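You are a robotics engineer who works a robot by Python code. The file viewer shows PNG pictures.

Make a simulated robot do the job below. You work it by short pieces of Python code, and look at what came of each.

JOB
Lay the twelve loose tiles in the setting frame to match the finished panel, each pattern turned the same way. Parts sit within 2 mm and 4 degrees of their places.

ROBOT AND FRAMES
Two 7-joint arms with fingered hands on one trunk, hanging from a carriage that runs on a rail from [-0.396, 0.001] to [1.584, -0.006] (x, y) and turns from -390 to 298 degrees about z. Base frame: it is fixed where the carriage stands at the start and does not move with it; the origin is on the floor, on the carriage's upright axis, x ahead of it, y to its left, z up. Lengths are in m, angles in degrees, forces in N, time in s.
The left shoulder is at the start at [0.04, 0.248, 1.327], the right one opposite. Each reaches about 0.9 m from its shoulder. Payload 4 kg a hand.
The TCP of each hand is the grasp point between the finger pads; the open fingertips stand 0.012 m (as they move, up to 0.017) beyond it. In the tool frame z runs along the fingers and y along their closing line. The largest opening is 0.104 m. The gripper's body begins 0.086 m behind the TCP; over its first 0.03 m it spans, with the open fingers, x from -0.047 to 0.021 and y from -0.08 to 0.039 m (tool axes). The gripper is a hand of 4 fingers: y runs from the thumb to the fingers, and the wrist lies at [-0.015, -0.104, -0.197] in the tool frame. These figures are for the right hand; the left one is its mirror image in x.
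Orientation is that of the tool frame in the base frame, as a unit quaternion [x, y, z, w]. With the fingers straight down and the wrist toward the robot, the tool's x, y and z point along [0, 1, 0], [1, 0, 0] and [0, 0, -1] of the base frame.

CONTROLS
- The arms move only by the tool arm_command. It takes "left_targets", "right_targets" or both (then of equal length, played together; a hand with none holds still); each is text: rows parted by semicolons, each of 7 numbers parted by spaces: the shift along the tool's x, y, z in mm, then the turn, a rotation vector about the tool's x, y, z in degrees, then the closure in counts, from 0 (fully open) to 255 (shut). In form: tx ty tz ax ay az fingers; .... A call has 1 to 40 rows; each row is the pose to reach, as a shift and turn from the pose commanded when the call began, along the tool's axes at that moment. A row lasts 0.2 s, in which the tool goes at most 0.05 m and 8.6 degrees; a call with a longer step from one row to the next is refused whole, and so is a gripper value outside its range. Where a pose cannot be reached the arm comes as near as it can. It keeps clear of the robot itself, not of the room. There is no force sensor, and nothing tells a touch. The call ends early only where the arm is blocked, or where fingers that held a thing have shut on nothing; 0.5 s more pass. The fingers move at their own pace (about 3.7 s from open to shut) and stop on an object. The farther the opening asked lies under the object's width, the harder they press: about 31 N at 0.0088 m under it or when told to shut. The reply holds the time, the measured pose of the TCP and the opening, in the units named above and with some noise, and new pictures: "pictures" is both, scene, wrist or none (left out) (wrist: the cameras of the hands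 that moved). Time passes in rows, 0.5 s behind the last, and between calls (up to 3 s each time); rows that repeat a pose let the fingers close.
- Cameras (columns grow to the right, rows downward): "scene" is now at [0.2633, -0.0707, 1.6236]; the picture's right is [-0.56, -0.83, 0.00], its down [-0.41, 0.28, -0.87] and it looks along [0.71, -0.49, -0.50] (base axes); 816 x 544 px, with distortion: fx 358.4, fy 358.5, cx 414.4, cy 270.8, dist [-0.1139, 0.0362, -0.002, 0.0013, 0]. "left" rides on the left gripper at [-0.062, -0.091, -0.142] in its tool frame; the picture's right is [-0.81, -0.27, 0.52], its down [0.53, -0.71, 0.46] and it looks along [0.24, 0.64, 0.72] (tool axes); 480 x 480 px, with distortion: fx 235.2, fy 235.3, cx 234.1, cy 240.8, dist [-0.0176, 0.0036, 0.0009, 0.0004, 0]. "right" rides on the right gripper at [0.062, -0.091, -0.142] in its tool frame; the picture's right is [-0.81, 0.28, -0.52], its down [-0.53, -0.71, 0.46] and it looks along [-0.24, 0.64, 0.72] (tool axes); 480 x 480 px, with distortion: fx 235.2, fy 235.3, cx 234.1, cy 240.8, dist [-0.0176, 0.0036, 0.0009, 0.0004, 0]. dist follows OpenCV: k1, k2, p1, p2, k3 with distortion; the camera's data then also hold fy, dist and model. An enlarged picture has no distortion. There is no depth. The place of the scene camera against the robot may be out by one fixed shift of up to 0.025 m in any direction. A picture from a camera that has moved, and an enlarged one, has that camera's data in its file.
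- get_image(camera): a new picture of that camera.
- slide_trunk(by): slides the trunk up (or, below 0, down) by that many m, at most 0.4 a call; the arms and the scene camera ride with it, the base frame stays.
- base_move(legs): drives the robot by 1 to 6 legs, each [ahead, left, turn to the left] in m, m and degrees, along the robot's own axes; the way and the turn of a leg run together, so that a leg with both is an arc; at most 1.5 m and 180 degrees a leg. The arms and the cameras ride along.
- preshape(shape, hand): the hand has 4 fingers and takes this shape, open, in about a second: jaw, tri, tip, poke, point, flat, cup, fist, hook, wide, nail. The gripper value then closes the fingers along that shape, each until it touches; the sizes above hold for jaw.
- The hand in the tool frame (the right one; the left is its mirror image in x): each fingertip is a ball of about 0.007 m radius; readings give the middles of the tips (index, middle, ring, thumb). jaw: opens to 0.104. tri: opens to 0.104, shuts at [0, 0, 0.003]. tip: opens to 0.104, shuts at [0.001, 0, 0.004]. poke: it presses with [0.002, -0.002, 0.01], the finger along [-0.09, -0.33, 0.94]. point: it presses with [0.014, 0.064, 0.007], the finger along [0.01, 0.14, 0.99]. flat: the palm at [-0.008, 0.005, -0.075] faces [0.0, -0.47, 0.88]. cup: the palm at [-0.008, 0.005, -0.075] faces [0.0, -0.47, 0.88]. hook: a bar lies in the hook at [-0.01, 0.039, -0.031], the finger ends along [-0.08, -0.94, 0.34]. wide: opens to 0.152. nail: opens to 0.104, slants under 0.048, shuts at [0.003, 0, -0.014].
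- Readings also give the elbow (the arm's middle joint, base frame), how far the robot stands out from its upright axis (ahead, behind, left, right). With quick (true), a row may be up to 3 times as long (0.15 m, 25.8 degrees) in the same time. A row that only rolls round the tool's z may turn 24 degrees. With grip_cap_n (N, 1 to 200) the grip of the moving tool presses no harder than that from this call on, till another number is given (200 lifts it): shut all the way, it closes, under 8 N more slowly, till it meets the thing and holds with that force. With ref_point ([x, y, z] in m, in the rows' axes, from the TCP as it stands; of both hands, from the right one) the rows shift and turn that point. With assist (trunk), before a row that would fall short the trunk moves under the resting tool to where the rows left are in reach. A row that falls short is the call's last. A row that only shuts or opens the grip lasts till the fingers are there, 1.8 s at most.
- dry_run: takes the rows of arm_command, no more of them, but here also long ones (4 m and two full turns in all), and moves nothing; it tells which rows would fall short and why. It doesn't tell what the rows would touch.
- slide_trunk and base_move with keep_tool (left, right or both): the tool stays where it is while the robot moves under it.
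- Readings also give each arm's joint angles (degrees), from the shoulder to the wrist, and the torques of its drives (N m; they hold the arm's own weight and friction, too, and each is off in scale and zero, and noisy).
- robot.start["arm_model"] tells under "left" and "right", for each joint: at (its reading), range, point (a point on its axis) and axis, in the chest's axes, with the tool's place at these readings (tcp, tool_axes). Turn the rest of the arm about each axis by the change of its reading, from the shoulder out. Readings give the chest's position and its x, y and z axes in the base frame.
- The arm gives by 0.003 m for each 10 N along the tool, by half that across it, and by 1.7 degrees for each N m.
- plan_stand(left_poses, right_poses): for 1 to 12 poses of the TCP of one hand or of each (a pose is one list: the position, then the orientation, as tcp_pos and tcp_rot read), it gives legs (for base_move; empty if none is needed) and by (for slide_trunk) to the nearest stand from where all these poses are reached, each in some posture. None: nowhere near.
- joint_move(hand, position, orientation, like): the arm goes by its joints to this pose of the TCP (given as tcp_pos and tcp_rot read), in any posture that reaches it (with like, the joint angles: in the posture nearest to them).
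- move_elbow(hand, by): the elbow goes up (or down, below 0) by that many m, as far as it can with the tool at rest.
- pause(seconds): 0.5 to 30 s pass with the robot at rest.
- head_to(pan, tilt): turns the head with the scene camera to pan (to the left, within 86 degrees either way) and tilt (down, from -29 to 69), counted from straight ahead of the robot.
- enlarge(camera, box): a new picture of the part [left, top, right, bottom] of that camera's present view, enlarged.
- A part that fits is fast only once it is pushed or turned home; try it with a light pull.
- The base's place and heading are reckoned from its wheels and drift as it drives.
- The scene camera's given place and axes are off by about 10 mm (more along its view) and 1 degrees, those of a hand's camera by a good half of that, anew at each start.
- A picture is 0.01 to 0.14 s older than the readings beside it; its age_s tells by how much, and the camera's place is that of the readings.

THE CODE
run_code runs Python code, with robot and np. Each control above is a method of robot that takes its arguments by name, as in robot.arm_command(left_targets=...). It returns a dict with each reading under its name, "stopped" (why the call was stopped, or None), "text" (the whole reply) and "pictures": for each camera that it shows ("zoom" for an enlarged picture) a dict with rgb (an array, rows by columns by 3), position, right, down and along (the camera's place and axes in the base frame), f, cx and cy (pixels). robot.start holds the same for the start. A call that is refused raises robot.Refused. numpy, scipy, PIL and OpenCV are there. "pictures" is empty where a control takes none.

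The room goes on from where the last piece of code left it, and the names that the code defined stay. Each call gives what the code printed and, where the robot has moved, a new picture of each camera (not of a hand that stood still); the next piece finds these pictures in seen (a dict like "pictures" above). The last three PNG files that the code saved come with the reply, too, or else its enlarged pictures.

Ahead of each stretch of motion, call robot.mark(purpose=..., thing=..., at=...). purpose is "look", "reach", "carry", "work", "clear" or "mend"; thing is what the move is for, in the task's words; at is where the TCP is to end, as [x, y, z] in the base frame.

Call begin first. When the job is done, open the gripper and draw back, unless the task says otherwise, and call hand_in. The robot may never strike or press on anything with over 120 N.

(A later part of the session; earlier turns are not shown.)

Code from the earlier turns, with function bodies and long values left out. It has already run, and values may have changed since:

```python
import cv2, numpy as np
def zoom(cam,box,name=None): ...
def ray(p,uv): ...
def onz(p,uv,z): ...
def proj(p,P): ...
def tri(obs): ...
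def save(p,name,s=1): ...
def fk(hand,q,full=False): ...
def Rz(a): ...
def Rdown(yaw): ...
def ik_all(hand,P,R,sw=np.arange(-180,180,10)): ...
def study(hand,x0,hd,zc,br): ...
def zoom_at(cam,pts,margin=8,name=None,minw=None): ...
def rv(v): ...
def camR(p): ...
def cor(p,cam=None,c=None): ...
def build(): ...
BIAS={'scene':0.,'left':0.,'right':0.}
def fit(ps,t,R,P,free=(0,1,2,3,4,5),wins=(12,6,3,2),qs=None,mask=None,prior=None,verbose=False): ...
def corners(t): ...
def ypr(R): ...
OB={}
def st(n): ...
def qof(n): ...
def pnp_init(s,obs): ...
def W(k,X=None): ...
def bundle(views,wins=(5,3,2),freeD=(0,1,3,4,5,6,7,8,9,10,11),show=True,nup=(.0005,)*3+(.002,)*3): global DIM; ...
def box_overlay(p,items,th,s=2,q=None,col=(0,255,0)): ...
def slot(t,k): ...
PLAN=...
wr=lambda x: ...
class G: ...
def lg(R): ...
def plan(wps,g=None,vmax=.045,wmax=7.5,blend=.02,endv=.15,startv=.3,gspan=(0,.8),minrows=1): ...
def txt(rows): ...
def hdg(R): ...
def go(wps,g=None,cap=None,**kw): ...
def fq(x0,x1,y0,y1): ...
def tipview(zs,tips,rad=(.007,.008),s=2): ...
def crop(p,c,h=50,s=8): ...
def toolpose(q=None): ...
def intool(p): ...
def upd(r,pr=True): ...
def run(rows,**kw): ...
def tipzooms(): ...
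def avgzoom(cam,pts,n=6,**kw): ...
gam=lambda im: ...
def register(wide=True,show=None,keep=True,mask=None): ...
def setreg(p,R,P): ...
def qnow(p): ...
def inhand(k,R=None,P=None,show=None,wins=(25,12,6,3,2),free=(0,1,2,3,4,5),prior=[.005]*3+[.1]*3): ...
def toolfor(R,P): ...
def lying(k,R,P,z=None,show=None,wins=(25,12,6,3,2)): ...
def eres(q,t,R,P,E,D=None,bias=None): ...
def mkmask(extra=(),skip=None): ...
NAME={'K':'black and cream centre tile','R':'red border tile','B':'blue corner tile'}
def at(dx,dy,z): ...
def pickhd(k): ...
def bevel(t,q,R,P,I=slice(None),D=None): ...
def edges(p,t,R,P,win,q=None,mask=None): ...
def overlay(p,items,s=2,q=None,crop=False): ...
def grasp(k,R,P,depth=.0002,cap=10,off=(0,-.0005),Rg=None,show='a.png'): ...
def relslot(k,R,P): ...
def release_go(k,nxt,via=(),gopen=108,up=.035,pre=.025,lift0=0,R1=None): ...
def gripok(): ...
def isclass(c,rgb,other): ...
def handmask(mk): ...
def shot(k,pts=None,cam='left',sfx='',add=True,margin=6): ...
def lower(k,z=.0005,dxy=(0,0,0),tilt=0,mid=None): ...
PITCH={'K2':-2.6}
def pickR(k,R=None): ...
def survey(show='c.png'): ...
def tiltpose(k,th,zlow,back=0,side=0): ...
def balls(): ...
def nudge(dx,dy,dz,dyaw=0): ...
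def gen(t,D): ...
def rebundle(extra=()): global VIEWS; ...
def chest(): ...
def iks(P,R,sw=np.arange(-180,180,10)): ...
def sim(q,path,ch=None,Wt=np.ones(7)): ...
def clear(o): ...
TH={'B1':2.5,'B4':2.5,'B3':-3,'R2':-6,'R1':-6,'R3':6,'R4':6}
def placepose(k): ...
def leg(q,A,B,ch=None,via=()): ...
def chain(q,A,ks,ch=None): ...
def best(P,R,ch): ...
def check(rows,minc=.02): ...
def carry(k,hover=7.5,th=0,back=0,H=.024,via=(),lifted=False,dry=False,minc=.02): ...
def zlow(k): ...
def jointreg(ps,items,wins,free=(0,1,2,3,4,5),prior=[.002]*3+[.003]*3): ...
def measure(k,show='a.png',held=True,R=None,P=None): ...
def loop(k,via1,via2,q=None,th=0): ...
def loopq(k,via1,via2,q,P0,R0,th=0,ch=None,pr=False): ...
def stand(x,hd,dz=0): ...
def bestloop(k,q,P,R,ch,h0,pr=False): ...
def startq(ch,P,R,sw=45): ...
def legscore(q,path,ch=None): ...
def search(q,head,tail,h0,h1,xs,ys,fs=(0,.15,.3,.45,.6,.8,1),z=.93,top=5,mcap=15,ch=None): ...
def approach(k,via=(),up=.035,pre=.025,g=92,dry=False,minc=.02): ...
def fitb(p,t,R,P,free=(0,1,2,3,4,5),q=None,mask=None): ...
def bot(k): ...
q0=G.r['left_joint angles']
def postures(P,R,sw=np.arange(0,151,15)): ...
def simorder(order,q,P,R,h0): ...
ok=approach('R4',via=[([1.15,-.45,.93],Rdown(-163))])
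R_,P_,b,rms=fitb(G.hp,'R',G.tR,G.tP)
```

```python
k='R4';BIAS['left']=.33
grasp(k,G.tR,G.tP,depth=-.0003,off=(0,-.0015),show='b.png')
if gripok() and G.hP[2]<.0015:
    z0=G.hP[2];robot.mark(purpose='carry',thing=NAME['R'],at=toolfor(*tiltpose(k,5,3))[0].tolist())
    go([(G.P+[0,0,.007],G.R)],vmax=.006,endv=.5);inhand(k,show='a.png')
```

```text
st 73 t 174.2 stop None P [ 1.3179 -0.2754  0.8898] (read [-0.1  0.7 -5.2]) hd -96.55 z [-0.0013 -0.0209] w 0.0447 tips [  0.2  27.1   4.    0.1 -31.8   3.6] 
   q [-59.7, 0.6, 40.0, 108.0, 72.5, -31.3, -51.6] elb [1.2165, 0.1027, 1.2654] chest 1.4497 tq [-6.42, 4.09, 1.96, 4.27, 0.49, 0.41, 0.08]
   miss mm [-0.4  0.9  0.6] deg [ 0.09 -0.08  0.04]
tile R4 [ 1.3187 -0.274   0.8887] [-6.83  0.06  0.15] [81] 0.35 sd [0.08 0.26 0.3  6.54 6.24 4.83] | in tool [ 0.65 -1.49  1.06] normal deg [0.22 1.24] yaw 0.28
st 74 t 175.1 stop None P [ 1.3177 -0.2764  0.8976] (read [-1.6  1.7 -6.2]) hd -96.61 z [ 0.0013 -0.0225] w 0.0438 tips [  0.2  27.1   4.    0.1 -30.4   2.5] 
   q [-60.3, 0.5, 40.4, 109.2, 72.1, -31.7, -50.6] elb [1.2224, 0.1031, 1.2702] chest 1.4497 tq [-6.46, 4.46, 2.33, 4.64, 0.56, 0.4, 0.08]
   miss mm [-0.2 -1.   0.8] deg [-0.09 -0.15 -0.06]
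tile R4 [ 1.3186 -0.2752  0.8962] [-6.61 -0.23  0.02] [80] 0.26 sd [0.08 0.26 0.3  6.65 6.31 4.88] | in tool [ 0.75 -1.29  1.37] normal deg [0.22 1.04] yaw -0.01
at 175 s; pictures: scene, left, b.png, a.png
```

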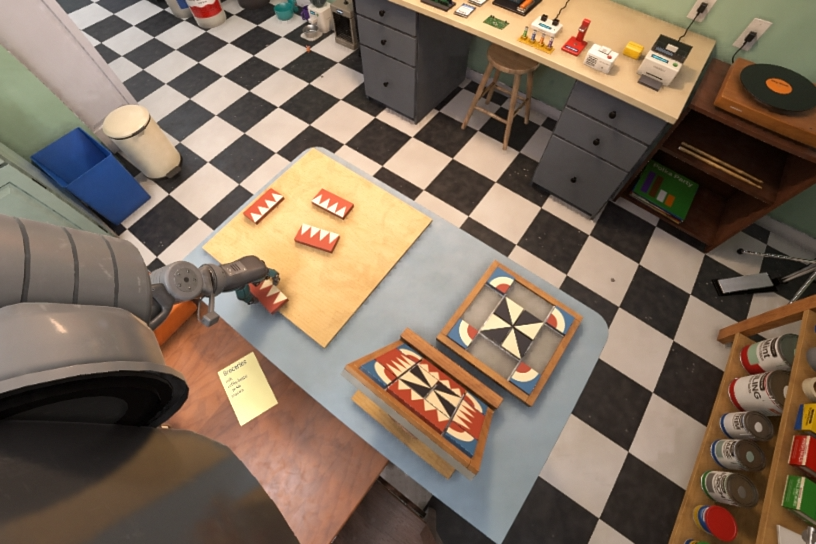

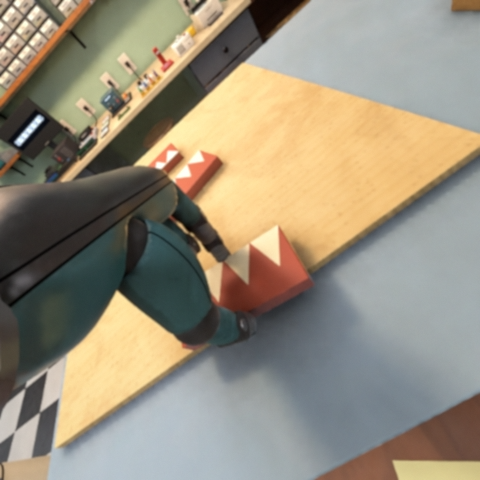

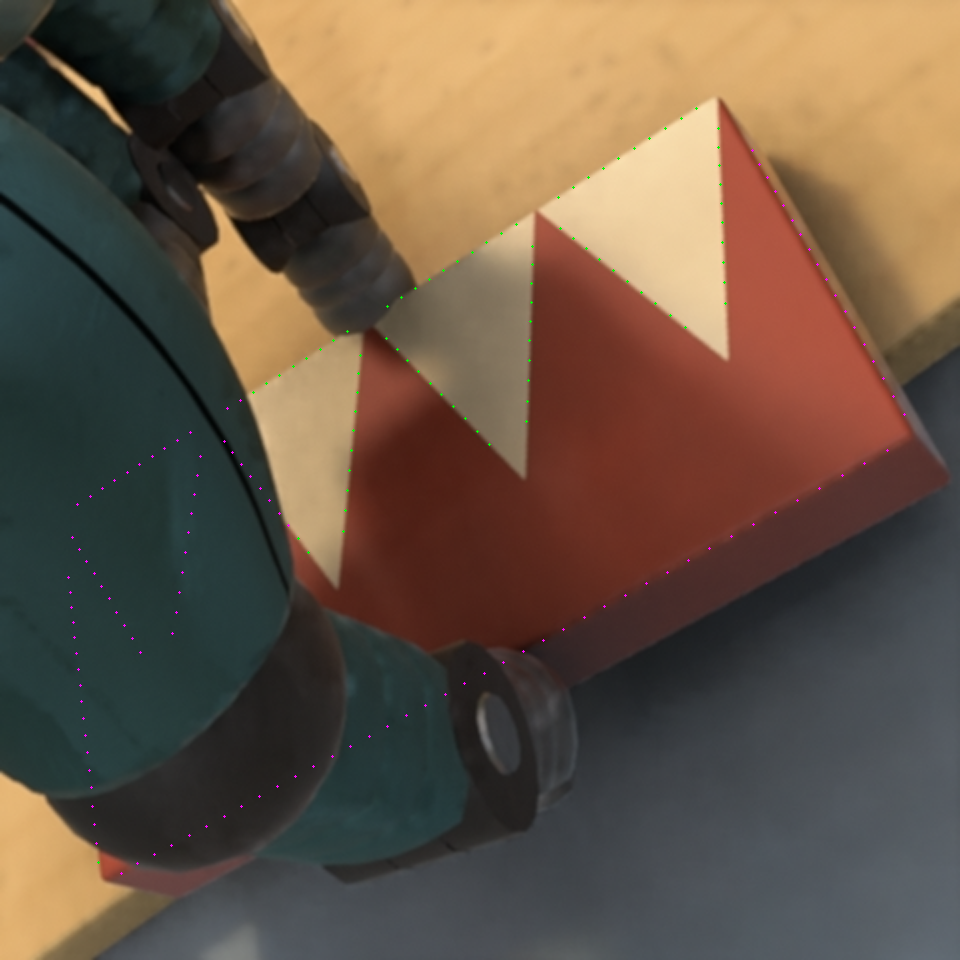

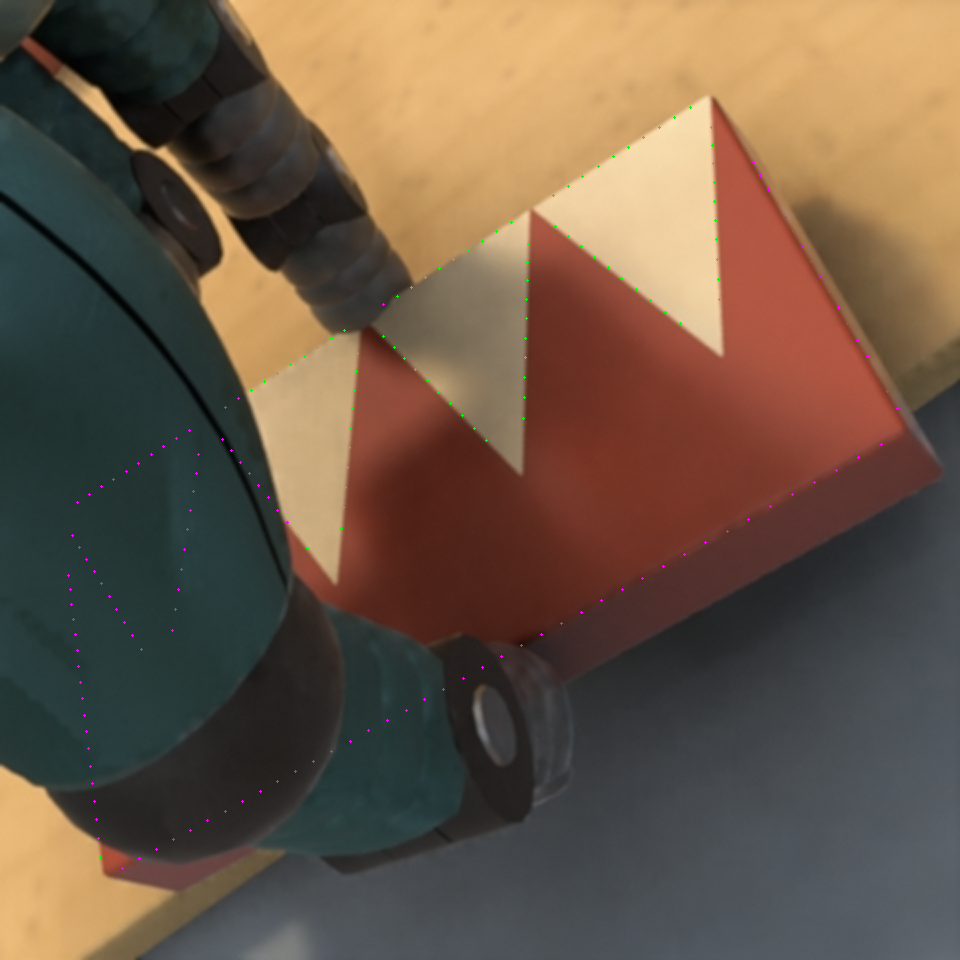

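```python
PLAY=.6
def raxes(k):
    Rs,Ps=slot('R',PLAN[k][0]);T=Rdown(PLAN[k][1]+ypr(OB['F'][0])[0]);o=Ps-OB['F'][1];o[2]=0;o/=np.linalg.norm(o);return Rs,Ps,o,-T[:,0]
def redpose(k,th,roll,zlow,grim,gend):
    Rs,Ps,o,e=raxes(k);Z=np.array([0,0,1.]);A=rv(np.cross(Z,e)*np.radians(roll))@rv(np.cross(Z,o)*np.radians(th))
    c=Ps+o*.025+e*.052-Z*.014
    c2=c+(o*(PLAY-max(0,7.45-zlow)*np.tan(np.radians(th))-grim)+e*(PLAY-max(0,3.5-zlow)*np.tan(np.radians(roll))-gend)+Z*zlow)/1000
    return A@Rs,c2+A@(Ps-c)
def gaps(k,R=None,P=None):
    R=G.tR if R is None else R;P=G.tP if P is None else P;Rs,Ps,o,e=raxes(k);A=R@Rs.T;out={}
    for nm,a,b in (('rim/low',1,1),('rim/high',1,-1),('in/low',-1,1),('in/high',-1,-1)):
        v=a*o*.025+b*e*.052-[0,0,.014];d=(P+A@v-Ps-v)*1000;n=R[:,2]
        gs=PLAY-a*(d@o)-(max(0,(7.45 if a>0 else 3.5)-d[2])*max(0,a*n@o));ge=PLAY-b*(d@e)-max(0,3.5-d[2])*max(0,b*n@e);out[nm]=(round(float(gs),2),round(float(ge),2),round(float(d[2]),1))
    print(' (side gap,end gap,z)',out);return out
def carryto(k,pose,via=(),H=.02,dry=False,minc=.02,vmax=.036,wmax=6.5):
    Pe,Re=toolfor(*pose)
    rows=plan([*via,(Pe+[0,0,H],Re),(Pe,Re)],vmax=vmax,wmax=wmax,blend=.007,startv=.15,endv=.1)
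    rows=rows[:-1]+[((rows[-2][0]+2*Pe)/3,Re,G.g),rows[-1]] if np.linalg.norm(rows[-2][0]-Pe)>.006 else rows
    print('last rows',[((r[0]-Pe)*1000).round(1).tolist() for r in rows[-5:]])
    if not check(rows,minc) or dry: return False
    robot.mark(purpose='carry',thing=NAME[k[0]],at=toolfor(*redpose(k,5,2.3,2,0,0))[0].tolist())
    return run(rows)
pose=redpose(k,5,2.3,2,0,0);gaps(k,*pose);Pe,Re=toolfor(*pose);print(((G.tips@Re.T+Pe-OB['F'][1])@OB['F'][0]*1000).round(1))
for v in [([1.1,-.46,.93],-135),([1.1,-.46,.93],-155)]:
    carryto(k,redpose(k,5,2.3,11,.8,.6),via=[([1.29,-.30,.915],Rdown(-100)),(v[0],Rdown(v[1]))],dry=True)
```

```text
(side gap,end gap,z) {'rim/low': (0.0, 0.0, 2.0), 'rim/high': (0.37, 1.22, 6.2), 'in/low': (0.91, -0.11, 6.4), 'in/high': (0.91, 1.4, 10.5)}
[[ 53.9   1.8  20.6]
 [111.2   1.7  16. ]]
last rows [[25.9, 10.4, 19.9], [6.8, 2.7, 19.6], [0.1, 0.0, 7.6], [0.0, 0.0, 2.5], [-0.0, -0.0, 0.0]]
sim q [  7.  24. -13.  80.  65. -64. -74.] margin 6 j1 max q6 -33 max q2 28 clear (0.106, 'fore') elb [ 1.18 -0.25  1.16] rows 20
last rows [[31.8, 12.7, 19.9], [8.3, 3.3, 19.6], [0.1, 0.0, 7.9], [0.0, 0.0, 2.6], [-0.0, -0.0, 0.0]]
sim q [  8.  25. -15.  80.  67. -63. -73.] margin 6 j1 max q6 -33 max q2 35 clear (0.113, 'fore') elb [ 1.19 -0.25  1.17] rows 20
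at 175 s; pictures: scene
```

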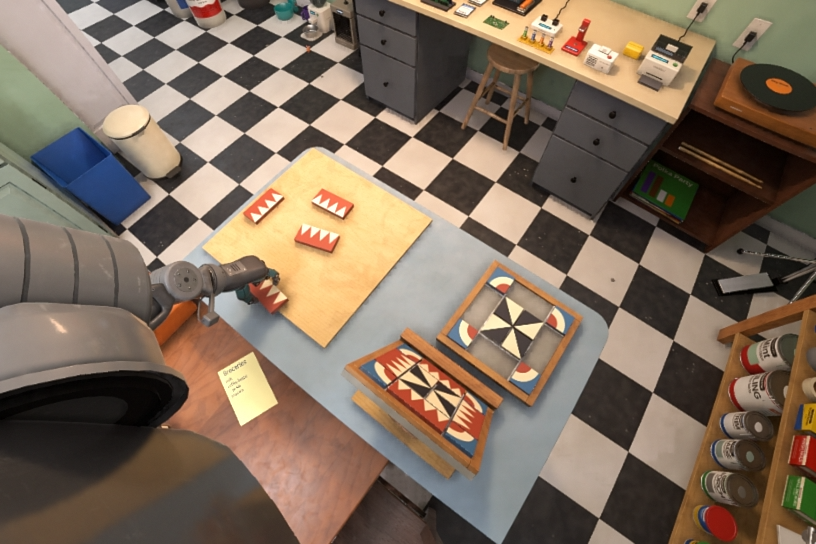

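```python
def redpose(k,th,roll,zlow,grim,gend):
    Rs,Ps,o,e=raxes(k);Z=np.array([0,0,1.]);A=rv(np.cross(Z,o)*np.radians(th))@rv(np.cross(Z,e)*np.radians(roll))
    c=Ps+o*.025+e*.052-Z*.014
    c2=c+(o*(PLAY-max(0,7.45-zlow)*np.tan(np.radians(th))-grim)+e*(PLAY-max(0,3.5-zlow)*np.tan(np.radians(roll))-gend)+Z*zlow)/1000
    return A@Rs,c2+A@(Ps-c)
gaps(k,*redpose(k,5,2.3,2,0,0))
if carryto(k,redpose(k,5,2.3,11,1.2,.6),via=[([1.29,-.30,.915],Rdown(-100)),([1.1,-.46,.93],Rdown(-145))]):
    measure(k);balls();gaps(k)
```

```text
(side gap,end gap,z) {'rim/low': (0.0, 0.0, 2.0), 'rim/high': (0.0, 1.22, 6.2), 'in/low': (0.91, 0.06, 6.4), 'in/high': (1.28, 1.22, 10.5)}
last rows [[29.6, 11.9, 19.9], [7.3, 2.9, 19.4], [0.1, 0.0, 7.6], [0.0, 0.0, 2.5], [0.0, -0.0, -0.0]]
sim q [  8.  25. -14.  80.  66. -63. -74.] margin 6 j1 max q6 -33 max q2 31 clear (0.11, 'fore') elb [ 1.19 -0.25  1.17] rows 19
st 75 t 179.3 stop None P [ 0.8958 -0.5421  0.9102] (read [ 0.4  0.5 -4.5]) hd 178.72 z [-0.1121 -0.04  ] w 0.0437 tips [  0.2  27.1   4.    0.1 -30.4   2.5] 
   q [7.0, 23.3, -11.7, 80.9, 65.0, -64.6, -74.1] elb [1.1839, -0.2452, 1.1537] chest 1.4493 tq [11.95, 5.29, 0.79, 6.67, 0.95, 0.36, 0.11]
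   miss mm [ 0.5 -0.2 -0.3] deg [0.1  0.35 0.27]
reg hand [-0.3  0.4 -0.4] [-1.44  0.06 -0.1 ] {'F': 177, 'K': 507, 'B': 398, 'R': 0} 0.43 sd [0.07 0.02 0.05 0.64 0.54 0.41] scene [-0.2   0.03  0.  ] -1.49 {'F': 321, 'K': 684, 'B': 576, 'R': 0} 0.38
 hand  top [ 1.77 -0.03 15.07] bottom [ 0.34 -0.53] yaw 0.20 tilt(x,y) [-2.03  5.86] z 10.8..19.5 [58] 0.11 | in tool [ 0.74 -1.33  1.39] [0.48 0.63]
 scene top [ 1.83 -0.11 15.07] bottom [ 0.4  -0.61] yaw 0.27 tilt(x,y) [-2.03  5.86] z 10.8..19.5 [80] 0.19
 ball centres in frame [[54.2, 0.3, 29.7], [111.5, 0.6, 24.7]] bottoms [23. 17.]
 (side gap,end gap,z) {'rim/low': (0.64, 1.16, 10.8), 'rim/high': (0.08, 0.11, 14.4), 'in/low': (0.83, 1.24, 15.9), 'in/high': (1.38, 0.02, 19.5)}
at 179 s; pictures: scene, left, a.png
```

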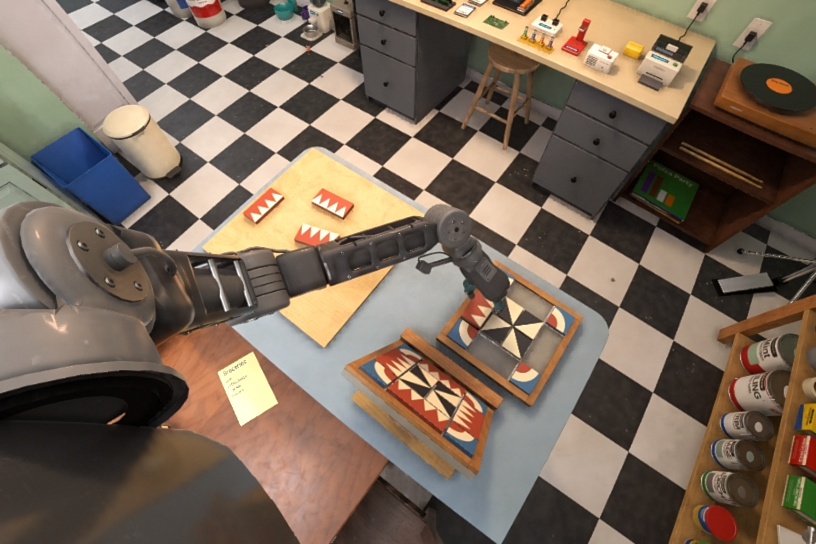

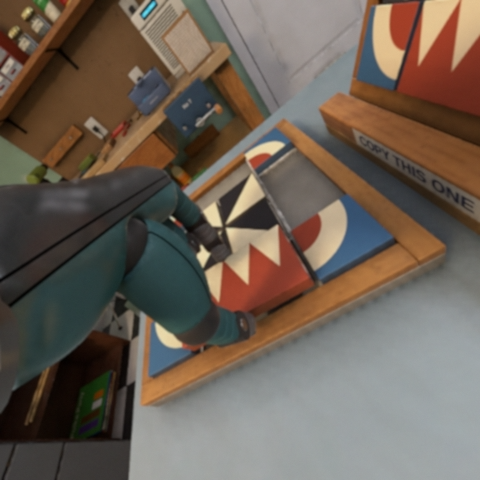

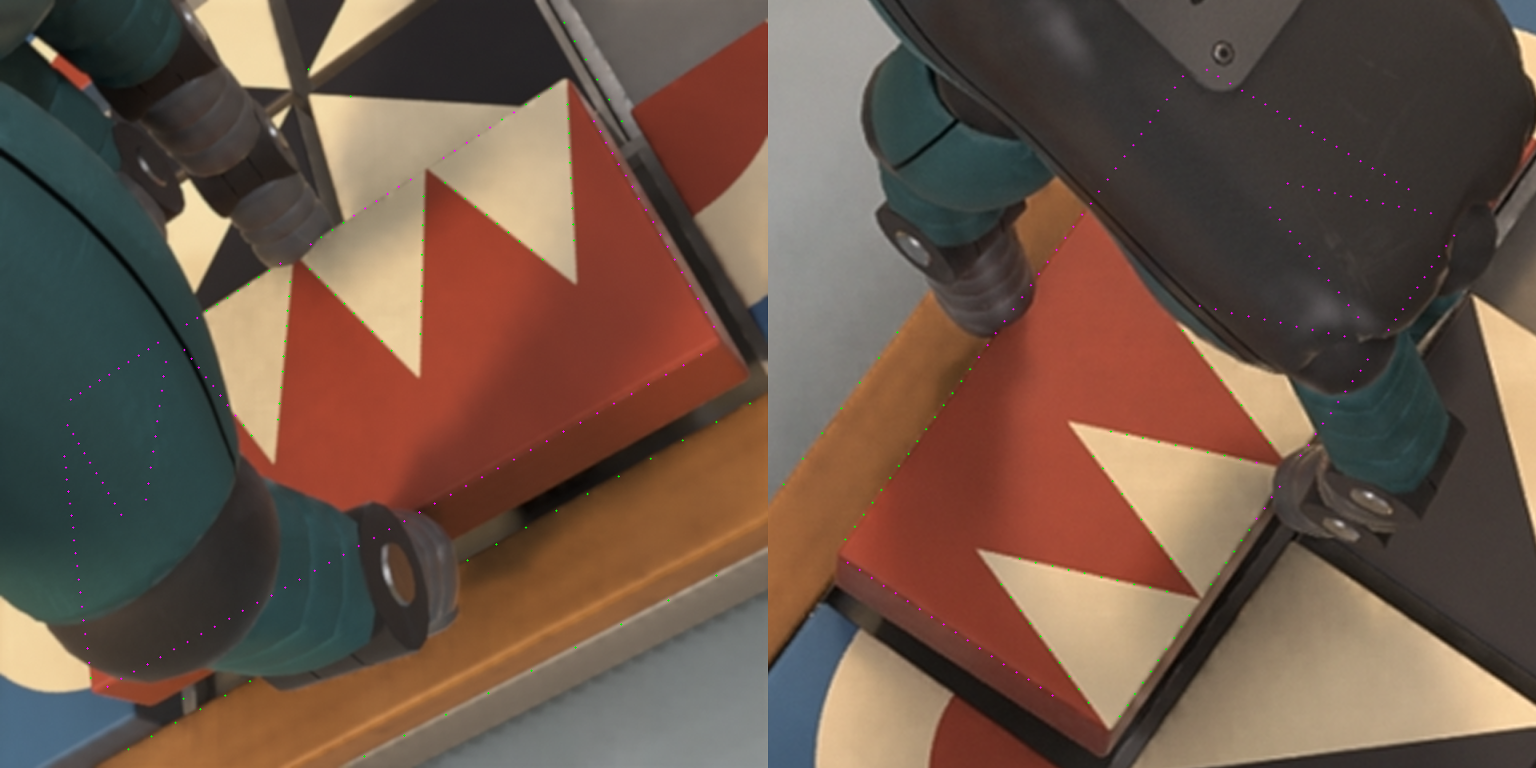

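```python
def lowerred(k,th=5,roll=2.3,zl=2.1):
    go([toolfor(*redpose(k,th,roll,8.5,1.3,.9)),toolfor(*redpose(k,th,roll,zl+.7,.7,.8)),toolfor(*redpose(k,th,roll,zl,-.1,.4))],vmax=.003,blend=0,startv=.5,endv=.3)
    measure(k);balls();return gaps(k)
lowerred(k)
```

```text
st 76 t 180.7 stop None P [ 0.8967 -0.541   0.9021] (read [-1.7 -0.3 -4.8]) hd 178.67 z [-0.098  -0.0461] w 0.0437 tips [  0.2  27.1   4.    0.1 -30.4   2.5] 
   q [7.2, 23.0, -12.3, 80.0, 64.0, -63.7, -74.3] elb [1.1816, -0.2411, 1.155] chest 1.4493 tq [12.39, 5.64, 0.75, 6.53, 0.85, 0.3, 0.12]
   miss mm [0.6 0.8 0.5] deg [ 0.   -0.06  0.14]
reg hand [ 1.1  1.2 -0.6] [-1.48  0.07 -0.08] {'F': 159, 'K': 498, 'B': 400, 'R': 0} 0.42 sd [0.07 0.02 0.05 0.61 0.53 0.4 ] scene [-0.12 -0.06  0.  ] -1.5 {'F': 326, 'K': 679, 'B': 618, 'R': 0} 0.34
 hand  top [0.95 0.24 7.08] bottom [-0.17 -0.6 ] yaw 0.34 tilt(x,y) [-3.43  4.61] z 2.1..12.3 [66] 0.21 | in tool [ 0.81 -1.06  1.58] [-0.58  1.02]
 scene top [1.32 0.16 7.08] bottom [ 0.2  -0.68] yaw 0.32 tilt(x,y) [-3.43  4.61] z 2.1..12.3 [79] 0.24
 ball centres in frame [[53.7, 0.7, 21.4], [111.0, 1.0, 17.2]] bottoms [14.7  9.5]
 (side gap,end gap,z) {'rim/low': (0.67, 1.15, 2.0), 'rim/high': (0.23, 0.15, 8.2), 'in/low': (0.26, 1.42, 6.1), 'in/high': (1.13, -0.03, 12.3)}
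at 181 s; pictures: scene, left, a.png
```

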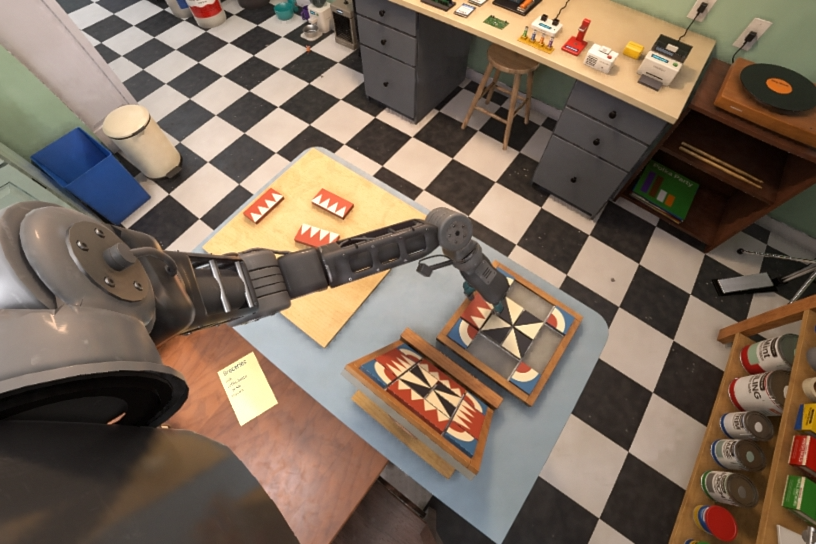

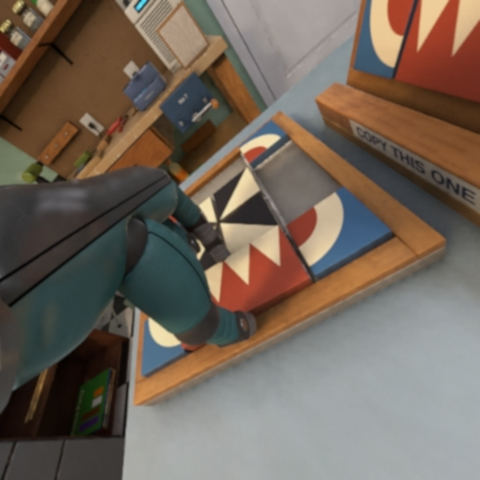

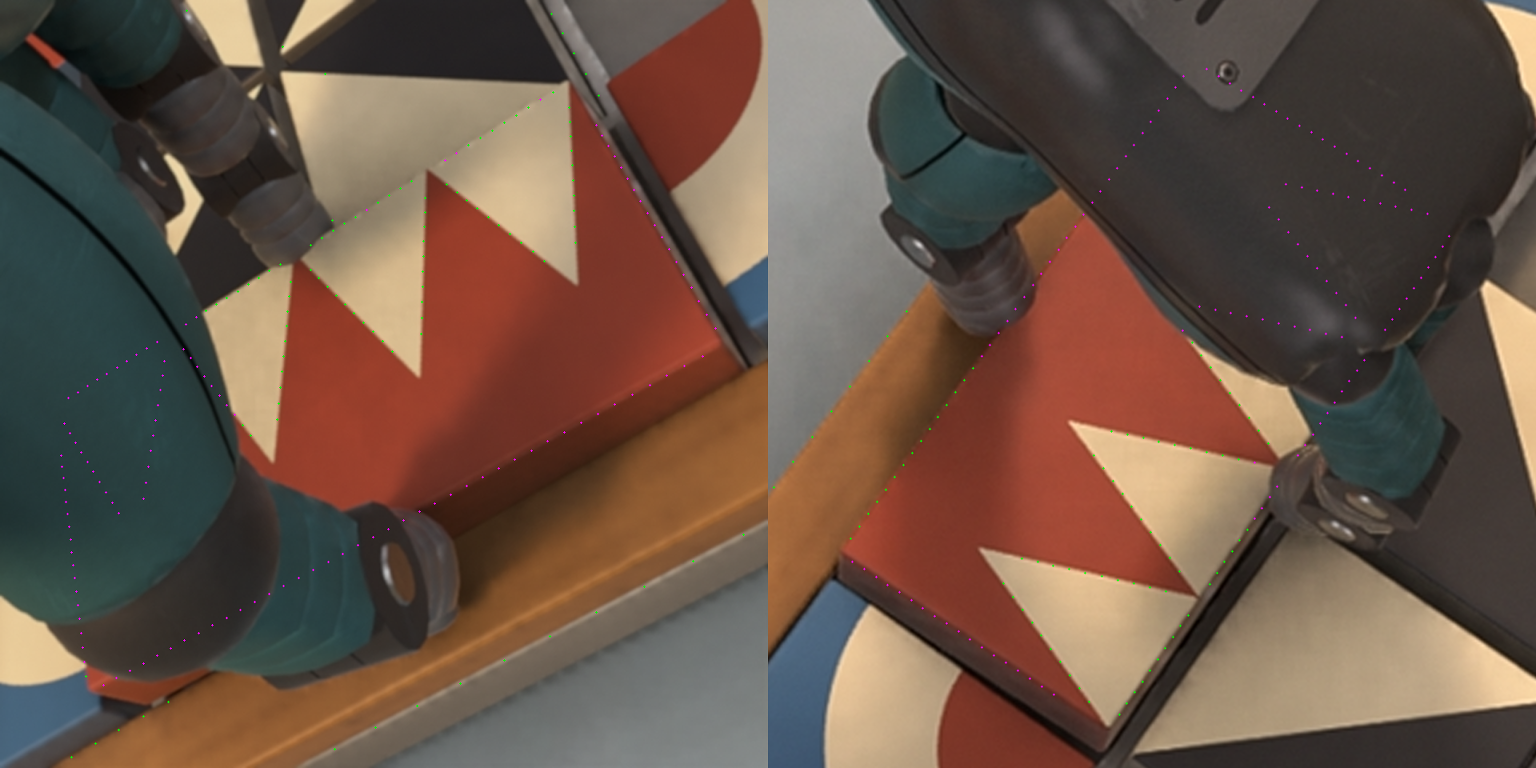

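```python
nudge(-.1,.85,-.3,-.45);measure(k);balls();gaps(k)
```

```text
st 77 t 181.1 stop None P [ 0.8958 -0.5423  0.903 ] (read [-0.5  1.3 -5.7]) hd 178.17 z [-0.0998 -0.0462] w 0.0436 tips [  0.1  29.4   4.4   0.1 -30.4   2.5] 
   q [7.2, 23.1, -12.4, 79.9, 64.3, -63.9, -74.7] elb [1.1787, -0.2418, 1.1528] chest 1.4493 tq [12.04, 6.22, 0.33, 6.05, 0.84, 0.05, 0.01]
   miss mm [ 0.3 -0.9  0.7] deg [ 0.02  0.   -0.01]
reg hand [-0.  -0.2  0.4] [-1.63  0.05 -0.03] {'F': 153, 'K': 479, 'B': 408, 'R': 0} 0.41 sd [0.07 0.02 0.05 0.62 0.54 0.4 ] scene [-0.23 -0.12  0.  ] -1.5 {'F': 322, 'K': 678, 'B': 601, 'R': 0} 0.35
 hand  top [1.02 0.49 7.04] bottom [-0.12 -0.27] yaw 0.08 tilt(x,y) [-3.1   4.69] z 2.3..11.9 [63] 0.17 | in tool [ 0.89 -0.9   1.63] [-0.24  0.99]
 scene top [1.38 0.41 7.04] bottom [ 0.24 -0.35] yaw -0.06 tilt(x,y) [-3.09  4.69] z 2.3..11.9 [79] 0.28
 ball centres in frame [[51.6, 1.2, 21.2], [111.3, 1.1, 17.2]] bottoms [14.5  9.5]
 (side gap,end gap,z) {'rim/low': (0.38, 0.94, 2.3), 'rim/high': (0.44, 0.34, 7.9), 'in/low': (0.56, 0.96, 6.3), 'in/high': (0.93, 0.39, 12.0)}
at 181 s; pictures: scene, a.png
```

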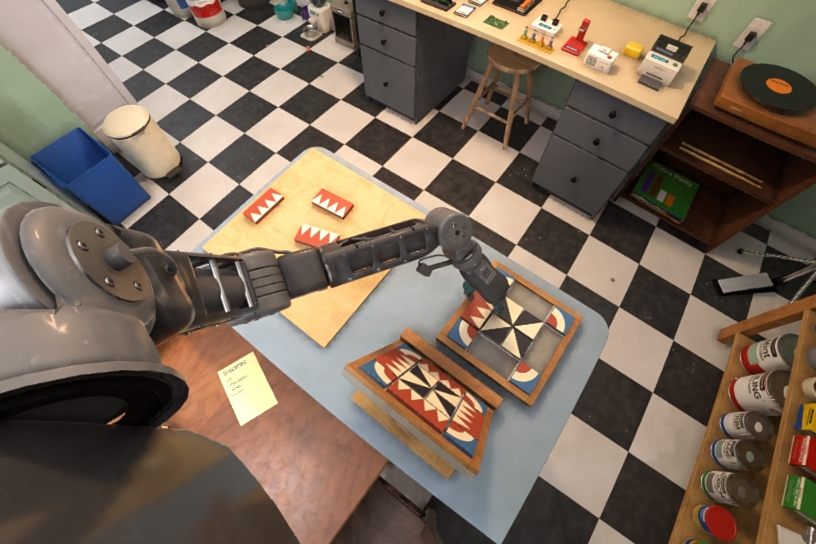

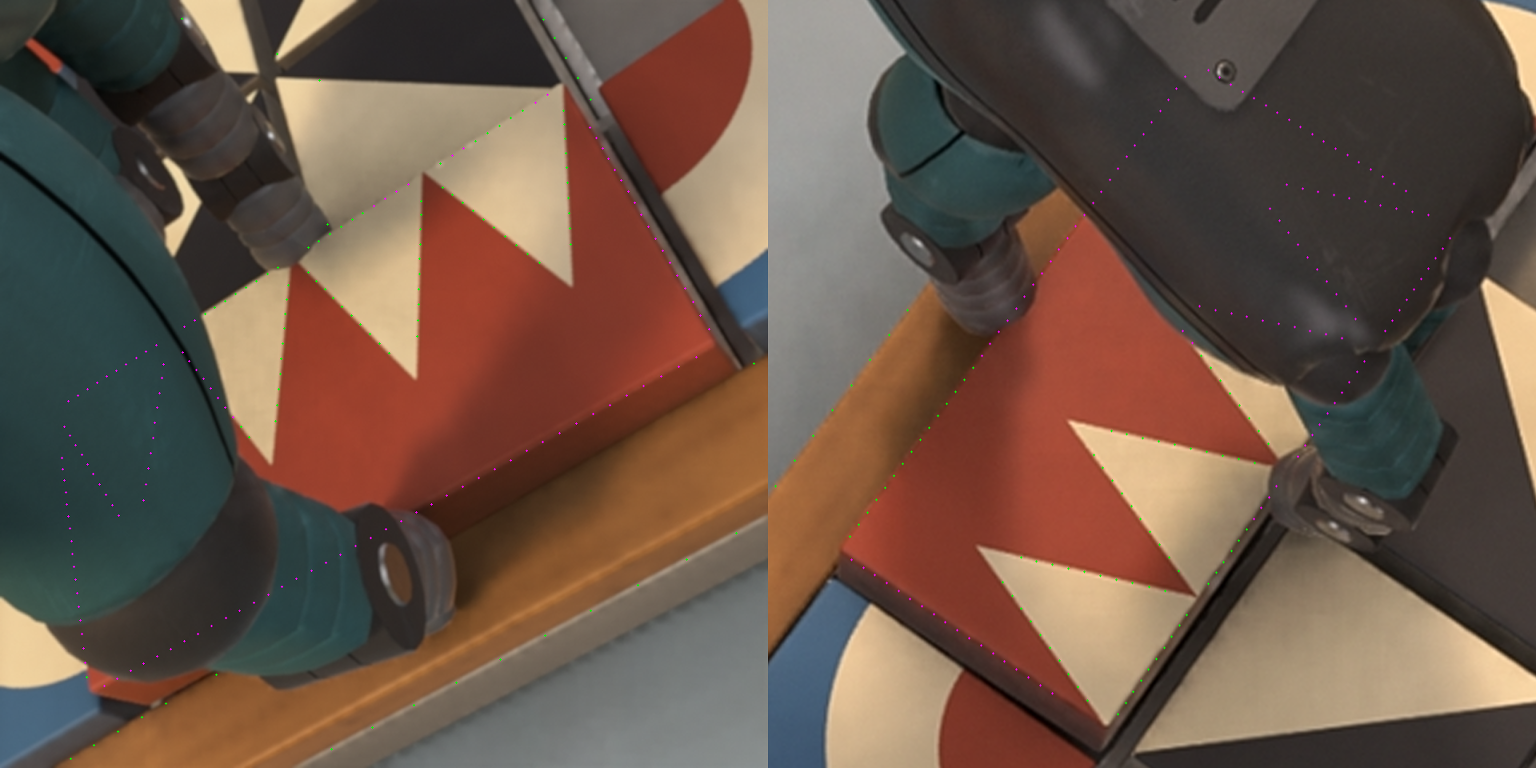

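```python
print(release_go(k,None,gopen=114));gaps(k)
```

```text
st 78 t 182.4 stop None P [ 0.8961 -0.5418  0.9014] (read [ 0.8  0.4 -3.6]) hd 178.11 z [-0.0972 -0.0453] w 0.059 tips [  0.   36.4   3.6  -0.3 -37.8   3.3] 
   q [7.2, 23.1, -12.4, 79.8, 64.3, -63.9, -74.8] elb [1.1787, -0.2418, 1.1528] chest 1.4493 tq [11.68, 5.34, 0.37, 6.18, 0.84, 0.24, 0.11]
   miss mm [ 0.2  0.1 -1.2] deg [ 0.09 -0.18 -0.17]
reg hand [-0.5  0.1 -0.5] [-1.55  0.06 -0.11] {'F': 147, 'K': 545, 'B': 412, 'R': 0} 0.49 sd [0.08 0.02 0.05 0.61 0.54 0.39] scene [-0.22 -0.01  0.  ] -1.49 {'F': 327, 'K': 671, 'B': 606, 'R': 0} 0.36
 hand  top [ 0.08  0.26 -0.11] bottom [-0.04  0.3 ] yaw -0.32 tilt(x,y) [0.16 0.5 ] z -0.5..0.3 [88] 0.09 | in tool [0.88 0.18 8.1 ] [2.99 5.1 ]
 scene top [-0.04  0.26 -0.11] bottom [-0.17  0.3 ] yaw -0.22 tilt(x,y) [0.16 0.5 ] z -0.5..0.3 [81] 0.14
True
 (side gap,end gap,z) {'rim/low': (0.35, 0.44, -0.2), 'rim/high': (0.92, 0.75, -0.5), 'in/low': (0.79, 0.17, 0.3), 'in/high': (0.21, 1.03, -0.0)}
at 182 s; pictures: scene, left, b.png
```

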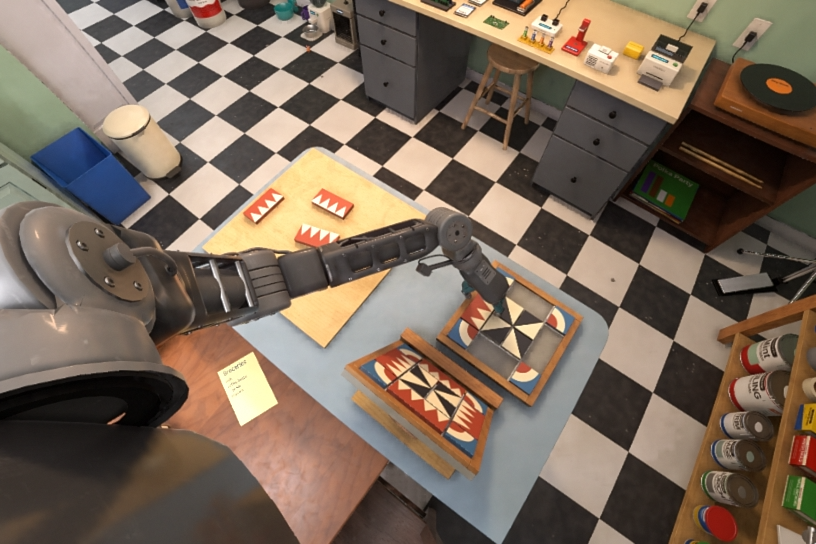

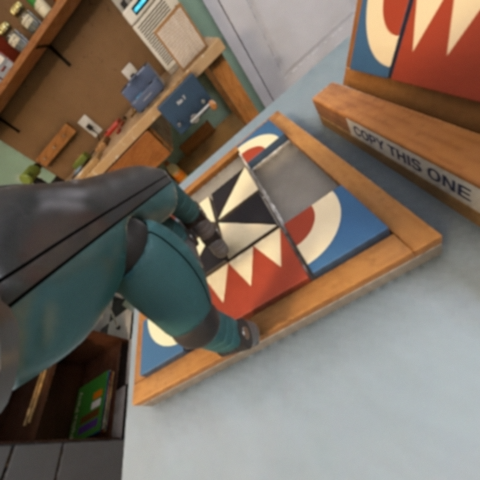

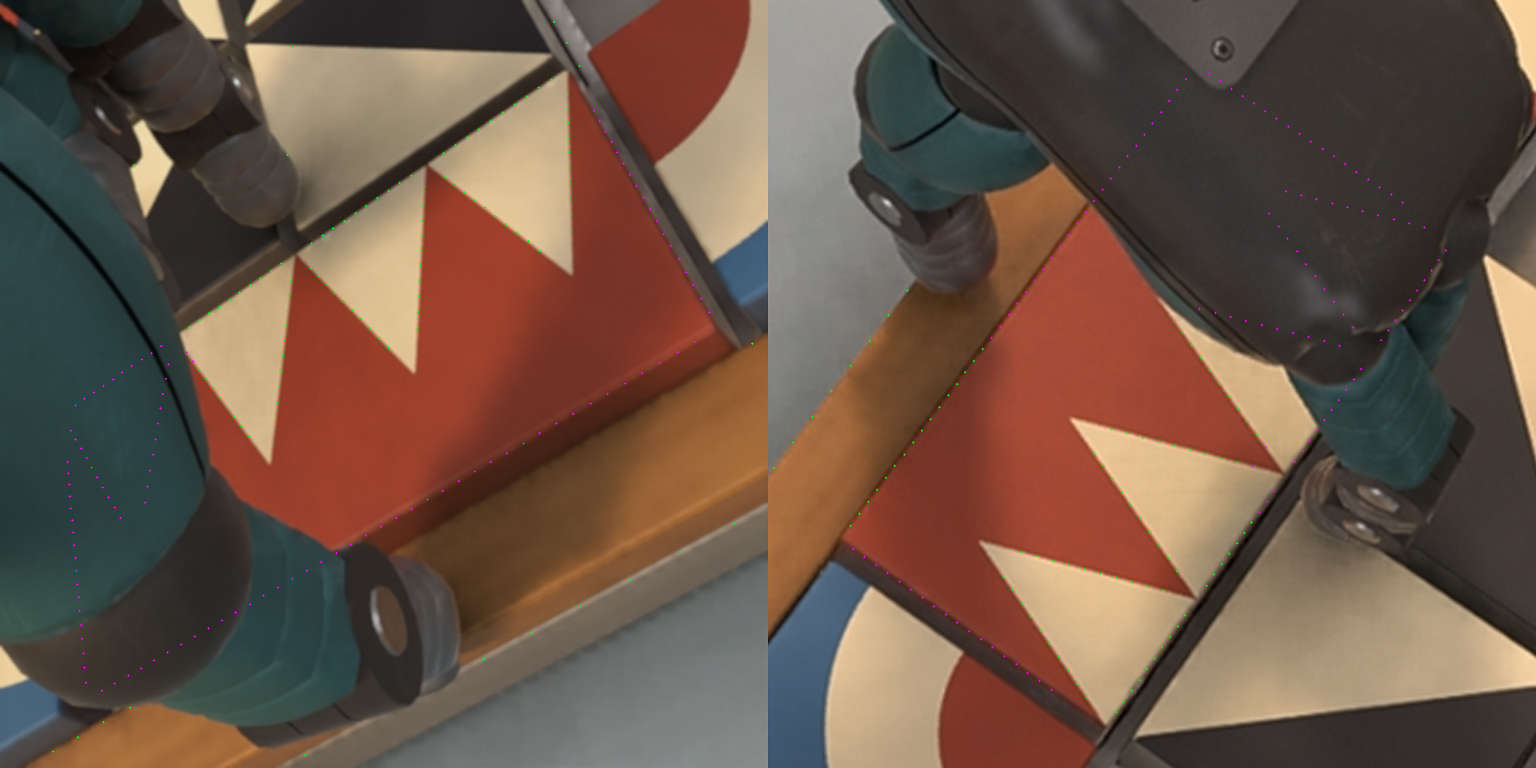

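```python
ch=chest();q0=G.r['left_joint angles']
print('=== now');simorder(['R2','R1','R3'],q0,G.P,G.R,-182)
for sw in (60,80):
    q=startq(ch,G.P,G.R,sw);print('=== sw',sw,q.round(0),(ch[1]@fk('left',q,True)[2][3]+ch[0]).round(3));simorder(['R2','R1','R3'],q,G.P,G.R,-182)
```

```text
=== now
R2
8.3 (1.05, -0.53, -158) {'m': 41.8, 'j': 1, 'q6': -44, 'q2': 32, 'cl': (0.104, 'fore'), 'L': 0.54, 'tv': 258, 'q': array([-18.,  24.,  37.,  79.,  40., -44., -15.])}
4.2 (1.05, -0.53, -182) {'m': 29.3, 'j': 2, 'q6': -45, 'q2': 37, 'cl': (0.033, 'upper'), 'L': 0.697, 'tv': 409, 'q': array([ 27.,   6., -28.,  61.,  43., -64., -55.])}
R1
2.6 (1.2, -0.53, -45) {'m': 19.3, 'j': 2, 'q6': -61, 'q2': 16, 'cl': (0.034, 'upper'), 'L': 0.859, 'tv': 478, 'q': array([ -6.,  13.,  59.,  77., -20., -64.,  61.])}
-17.3 (1.2, -0.53, -92) {'m': 15.6, 'j': 2, 'q6': -50, 'q2': 18, 'cl': (-0.018, 'fore'), 'L': 0.785, 'tv': 455, 'q': array([ 18.,  -7.,  -5.,  68., -22., -60.,  33.])}
R3
-14.4 (1.2, -0.53, -92) {'m': 15.6, 'j': 2, 'q6': -42, 'q2': 18, 'cl': (-0.017, 'fore'), 'L': 0.613, 'tv': 288, 'q': array([-35.,  12.,  36., 101.,  23., -42.,  10.])}
-26.5 (1.2, -0.53, -82) {'m': 4.7, 'j': 2, 'q6': -43, 'q2': 12, 'cl': (-0.048, 'fore'), 'L': 0.599, 'tv': 256, 'q': array([-16., -18., -10.,  97., -46., -48.,  40.])}
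=== sw 60 [ 16.  39. -38.  79.  83. -48. -70.] [ 1.233 -0.298  1.204]
R2
7.8 (1.05, -0.53, -133) {'m': 25.8, 'j': 1, 'q6': -24, 'q2': 57, 'cl': (0.124, 'cam'), 'L': 0.54, 'tv': 363, 'q': array([-34.,  51.,  12.,  79.,  45., -24.,  21.])}
6.1 (1.05, -0.53, -133) {'m': 25.9, 'j': 1, 'q6': -25, 'q2': 57, 'cl': (0.088, 'upper'), 'L': 0.697, 'tv': 392, 'q': array([ 34.,  16., -49.,  61.,  58., -55., -47.])}
R1
3.8 (1.05, -0.53, -91) {'m': 31.8, 'j': 1, 'q6': -52, 'q2': 37, 'cl': (0.091, 'upper'), 'L': 0.855, 'tv': 526, 'q': array([-24.,  28.,  38.,  77.,  -1., -68.,  83.])}
2.7 (1.2, -0.53, 0) {'m': 14.9, 'j': 6, 'q6': -63, 'q2': 28, 'cl': (0.031, 'upper'), 'L': 0.785, 'tv': 373, 'q': array([ 23.,   9., -28.,  68.,  -5., -63.,  50.])}
R3
4.6 (1.2, -0.53, -92) {'m': 12.3, 'j': 1, 'q6': -33, 'q2': 48, 'cl': (0.032, 'upper'), 'L': 0.613, 'tv': 319, 'q': array([-49.,  36.,  21., 101.,  14., -33.,  51.])}
-27.3 (1.05, -0.53, -77) {'m': 12.3, 'j': 1, 'q6': -34, 'q2': 38, 'cl': (-0.05, 'fore'), 'L': 0.593, 'tv': 274, 'q': array([ -7.,   7., -31.,  97., -35., -64.,  63.])}
=== sw 80 [ 30.  48. -63.  79.  99. -36. -70.] [ 1.248 -0.343  1.251]
R2
-0.1 (1.2, -0.53, -109) {'m': 15.5, 'j': 1, 'q6': -13, 'q2': 77, 'cl': (0.136, 'cam'), 'L': 0.541, 'tv': 542, 'q': array([-34.,  71., -11.,  79.,  23., -13.,  70.])}
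-1.6 (1.05, -0.53, -133) {'m': 16.3, 'j': 1, 'q6': -13, 'q2': 77, 'cl': (0.115, 'cam'), 'L': 0.697, 'tv': 532, 'q': array([ 42.,  20., -65.,  61.,  70., -48., -43.])}
R1
3.2 (1.05, -0.53, -45) {'m': 20.4, 'j': 1, 'q6': -47, 'q2': 52, 'cl': (0.085, 'fore'), 'L': 0.855, 'tv': 652, 'q': array([-39.,  51.,  16.,  77.,  21., -64., 109.])}
5.3 (1.2, -0.53, -46) {'m': 20.1, 'j': 1, 'q6': -63, 'q2': 55, 'cl': (0.077, 'upper'), 'L': 0.785, 'tv': 367, 'q': array([ 29.,  17., -44.,  68.,   5., -63.,  60.])}
R3
-9.0 (1.2, -0.53, -73) {'m': -0.5, 'j': 1, 'q6': -32, 'q2': 76, 'cl': (0.08, 'upper'), 'L': 0.613, 'tv': 480, 'q': array([-61.,  70.,   4., 101.,  -9., -32., 112.])}
-76.3 (1.05, -0.53, -87) {'m': -39.7, 'j': 1, 'q6': -32, 'q2': 163, 'cl': (0.009, 'fore'), 'L': 0.593, 'tv': 469, 'q': array([-106.,  163.,   43.,   97.,   22.,  -74.,  142.])}
at 182 s; pictures: none, as the robot has not moved
```

```python
k='R2';PITCH[k]=0.2
ok=approach(k,via=[([1.05,-.545,.935],Rdown(-156))]);print(ok)
survey('c.png')
```

```text
sim q [-20.  24.  39.  84.  39. -47. -13.] margin 43 j1 max q6 -47 max q2 32 clear (0.107, 'fore') elb [ 1.26 -0.12  1.18] rows 17
st 79 t 186.3 stop None P [ 1.3641 -0.56    0.9169] (read [ 0.1  3.8 -5.4]) hd -84.34 z [0.0001 0.0037] w 0.0663 tips [  0.2  39.7   4.5   0.1 -41.1   3. ] 
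   q [-20.5, 24.6, 38.6, 85.0, 38.9, -47.8, -12.0] elb [1.2655, -0.1209, 1.1708] chest 1.4495 tq [3.64, 12.58, 1.49, 5.8, 0.21, 0.62, 0.12]
   miss mm [-0.3 -0.4  3.1] deg [ 0.01 -0.02 -0.09]
tile R2 [ 1.3643 -0.5613  0.8887] [-174.3    0.     0. ] [113] 0.21 sd [0.07 0.11 0.19 1.54] | in tool [ 0.05  1.44 28.23] normal deg [ 0.02 -0.21] yaw -0.04
True
frame [-0.17  0.03  0.  ] -1.51 0.43
K4 top [0.3  0.33 0.  ] bottom  yaw -0.05 [100] 0.29 | free: dz -4.2 tilt [-0.5 -0.3]
K1 top [-0.1   0.38  0.  ] bott yaw -0.00 [96] 0.12 | free: dz 1.7 tilt [ 0.6 -0.2]
K3 top [ 0.27 -0.54  0.  ] bott yaw -0.06 [98] 0.31 | free: dz 11.9 tilt [1.7 0.3]
K2 top [0.1  0.02 0.  ] bottom  yaw 0.02 [76] 0.31 | free: dz 9.8 tilt [ 2.6 -0.8]
B2 top [-0.44 -0.65  0.  ] bott yaw -0.16 [138] 0.33 | free: dz -3.6 tilt [-0.5  0.1]
B1 top [ 0.53 -0.53  0.  ] bott yaw -0.18 [138] 0.32 | free: dz -2.2 tilt [-0.1 -0.5]
B4 top [0.38 0.43 0.  ] bottom  yaw -0.00 [137] 0.23 | free: dz -2.4 tilt [-0.1 -0. ]
B3 top [-0.01 -0.52  0.  ] bott yaw -0.01 [138] 0.15 | free: dz 0.0 tilt [ 0.  -0.3]
R4 top [-0.01  0.29  0.  ] bott yaw -0.11 [178] 0.17 | free: dz -2.5 tilt [-0.3  0.1]
at 186 s; pictures: scene, left, a.png, c.png
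```

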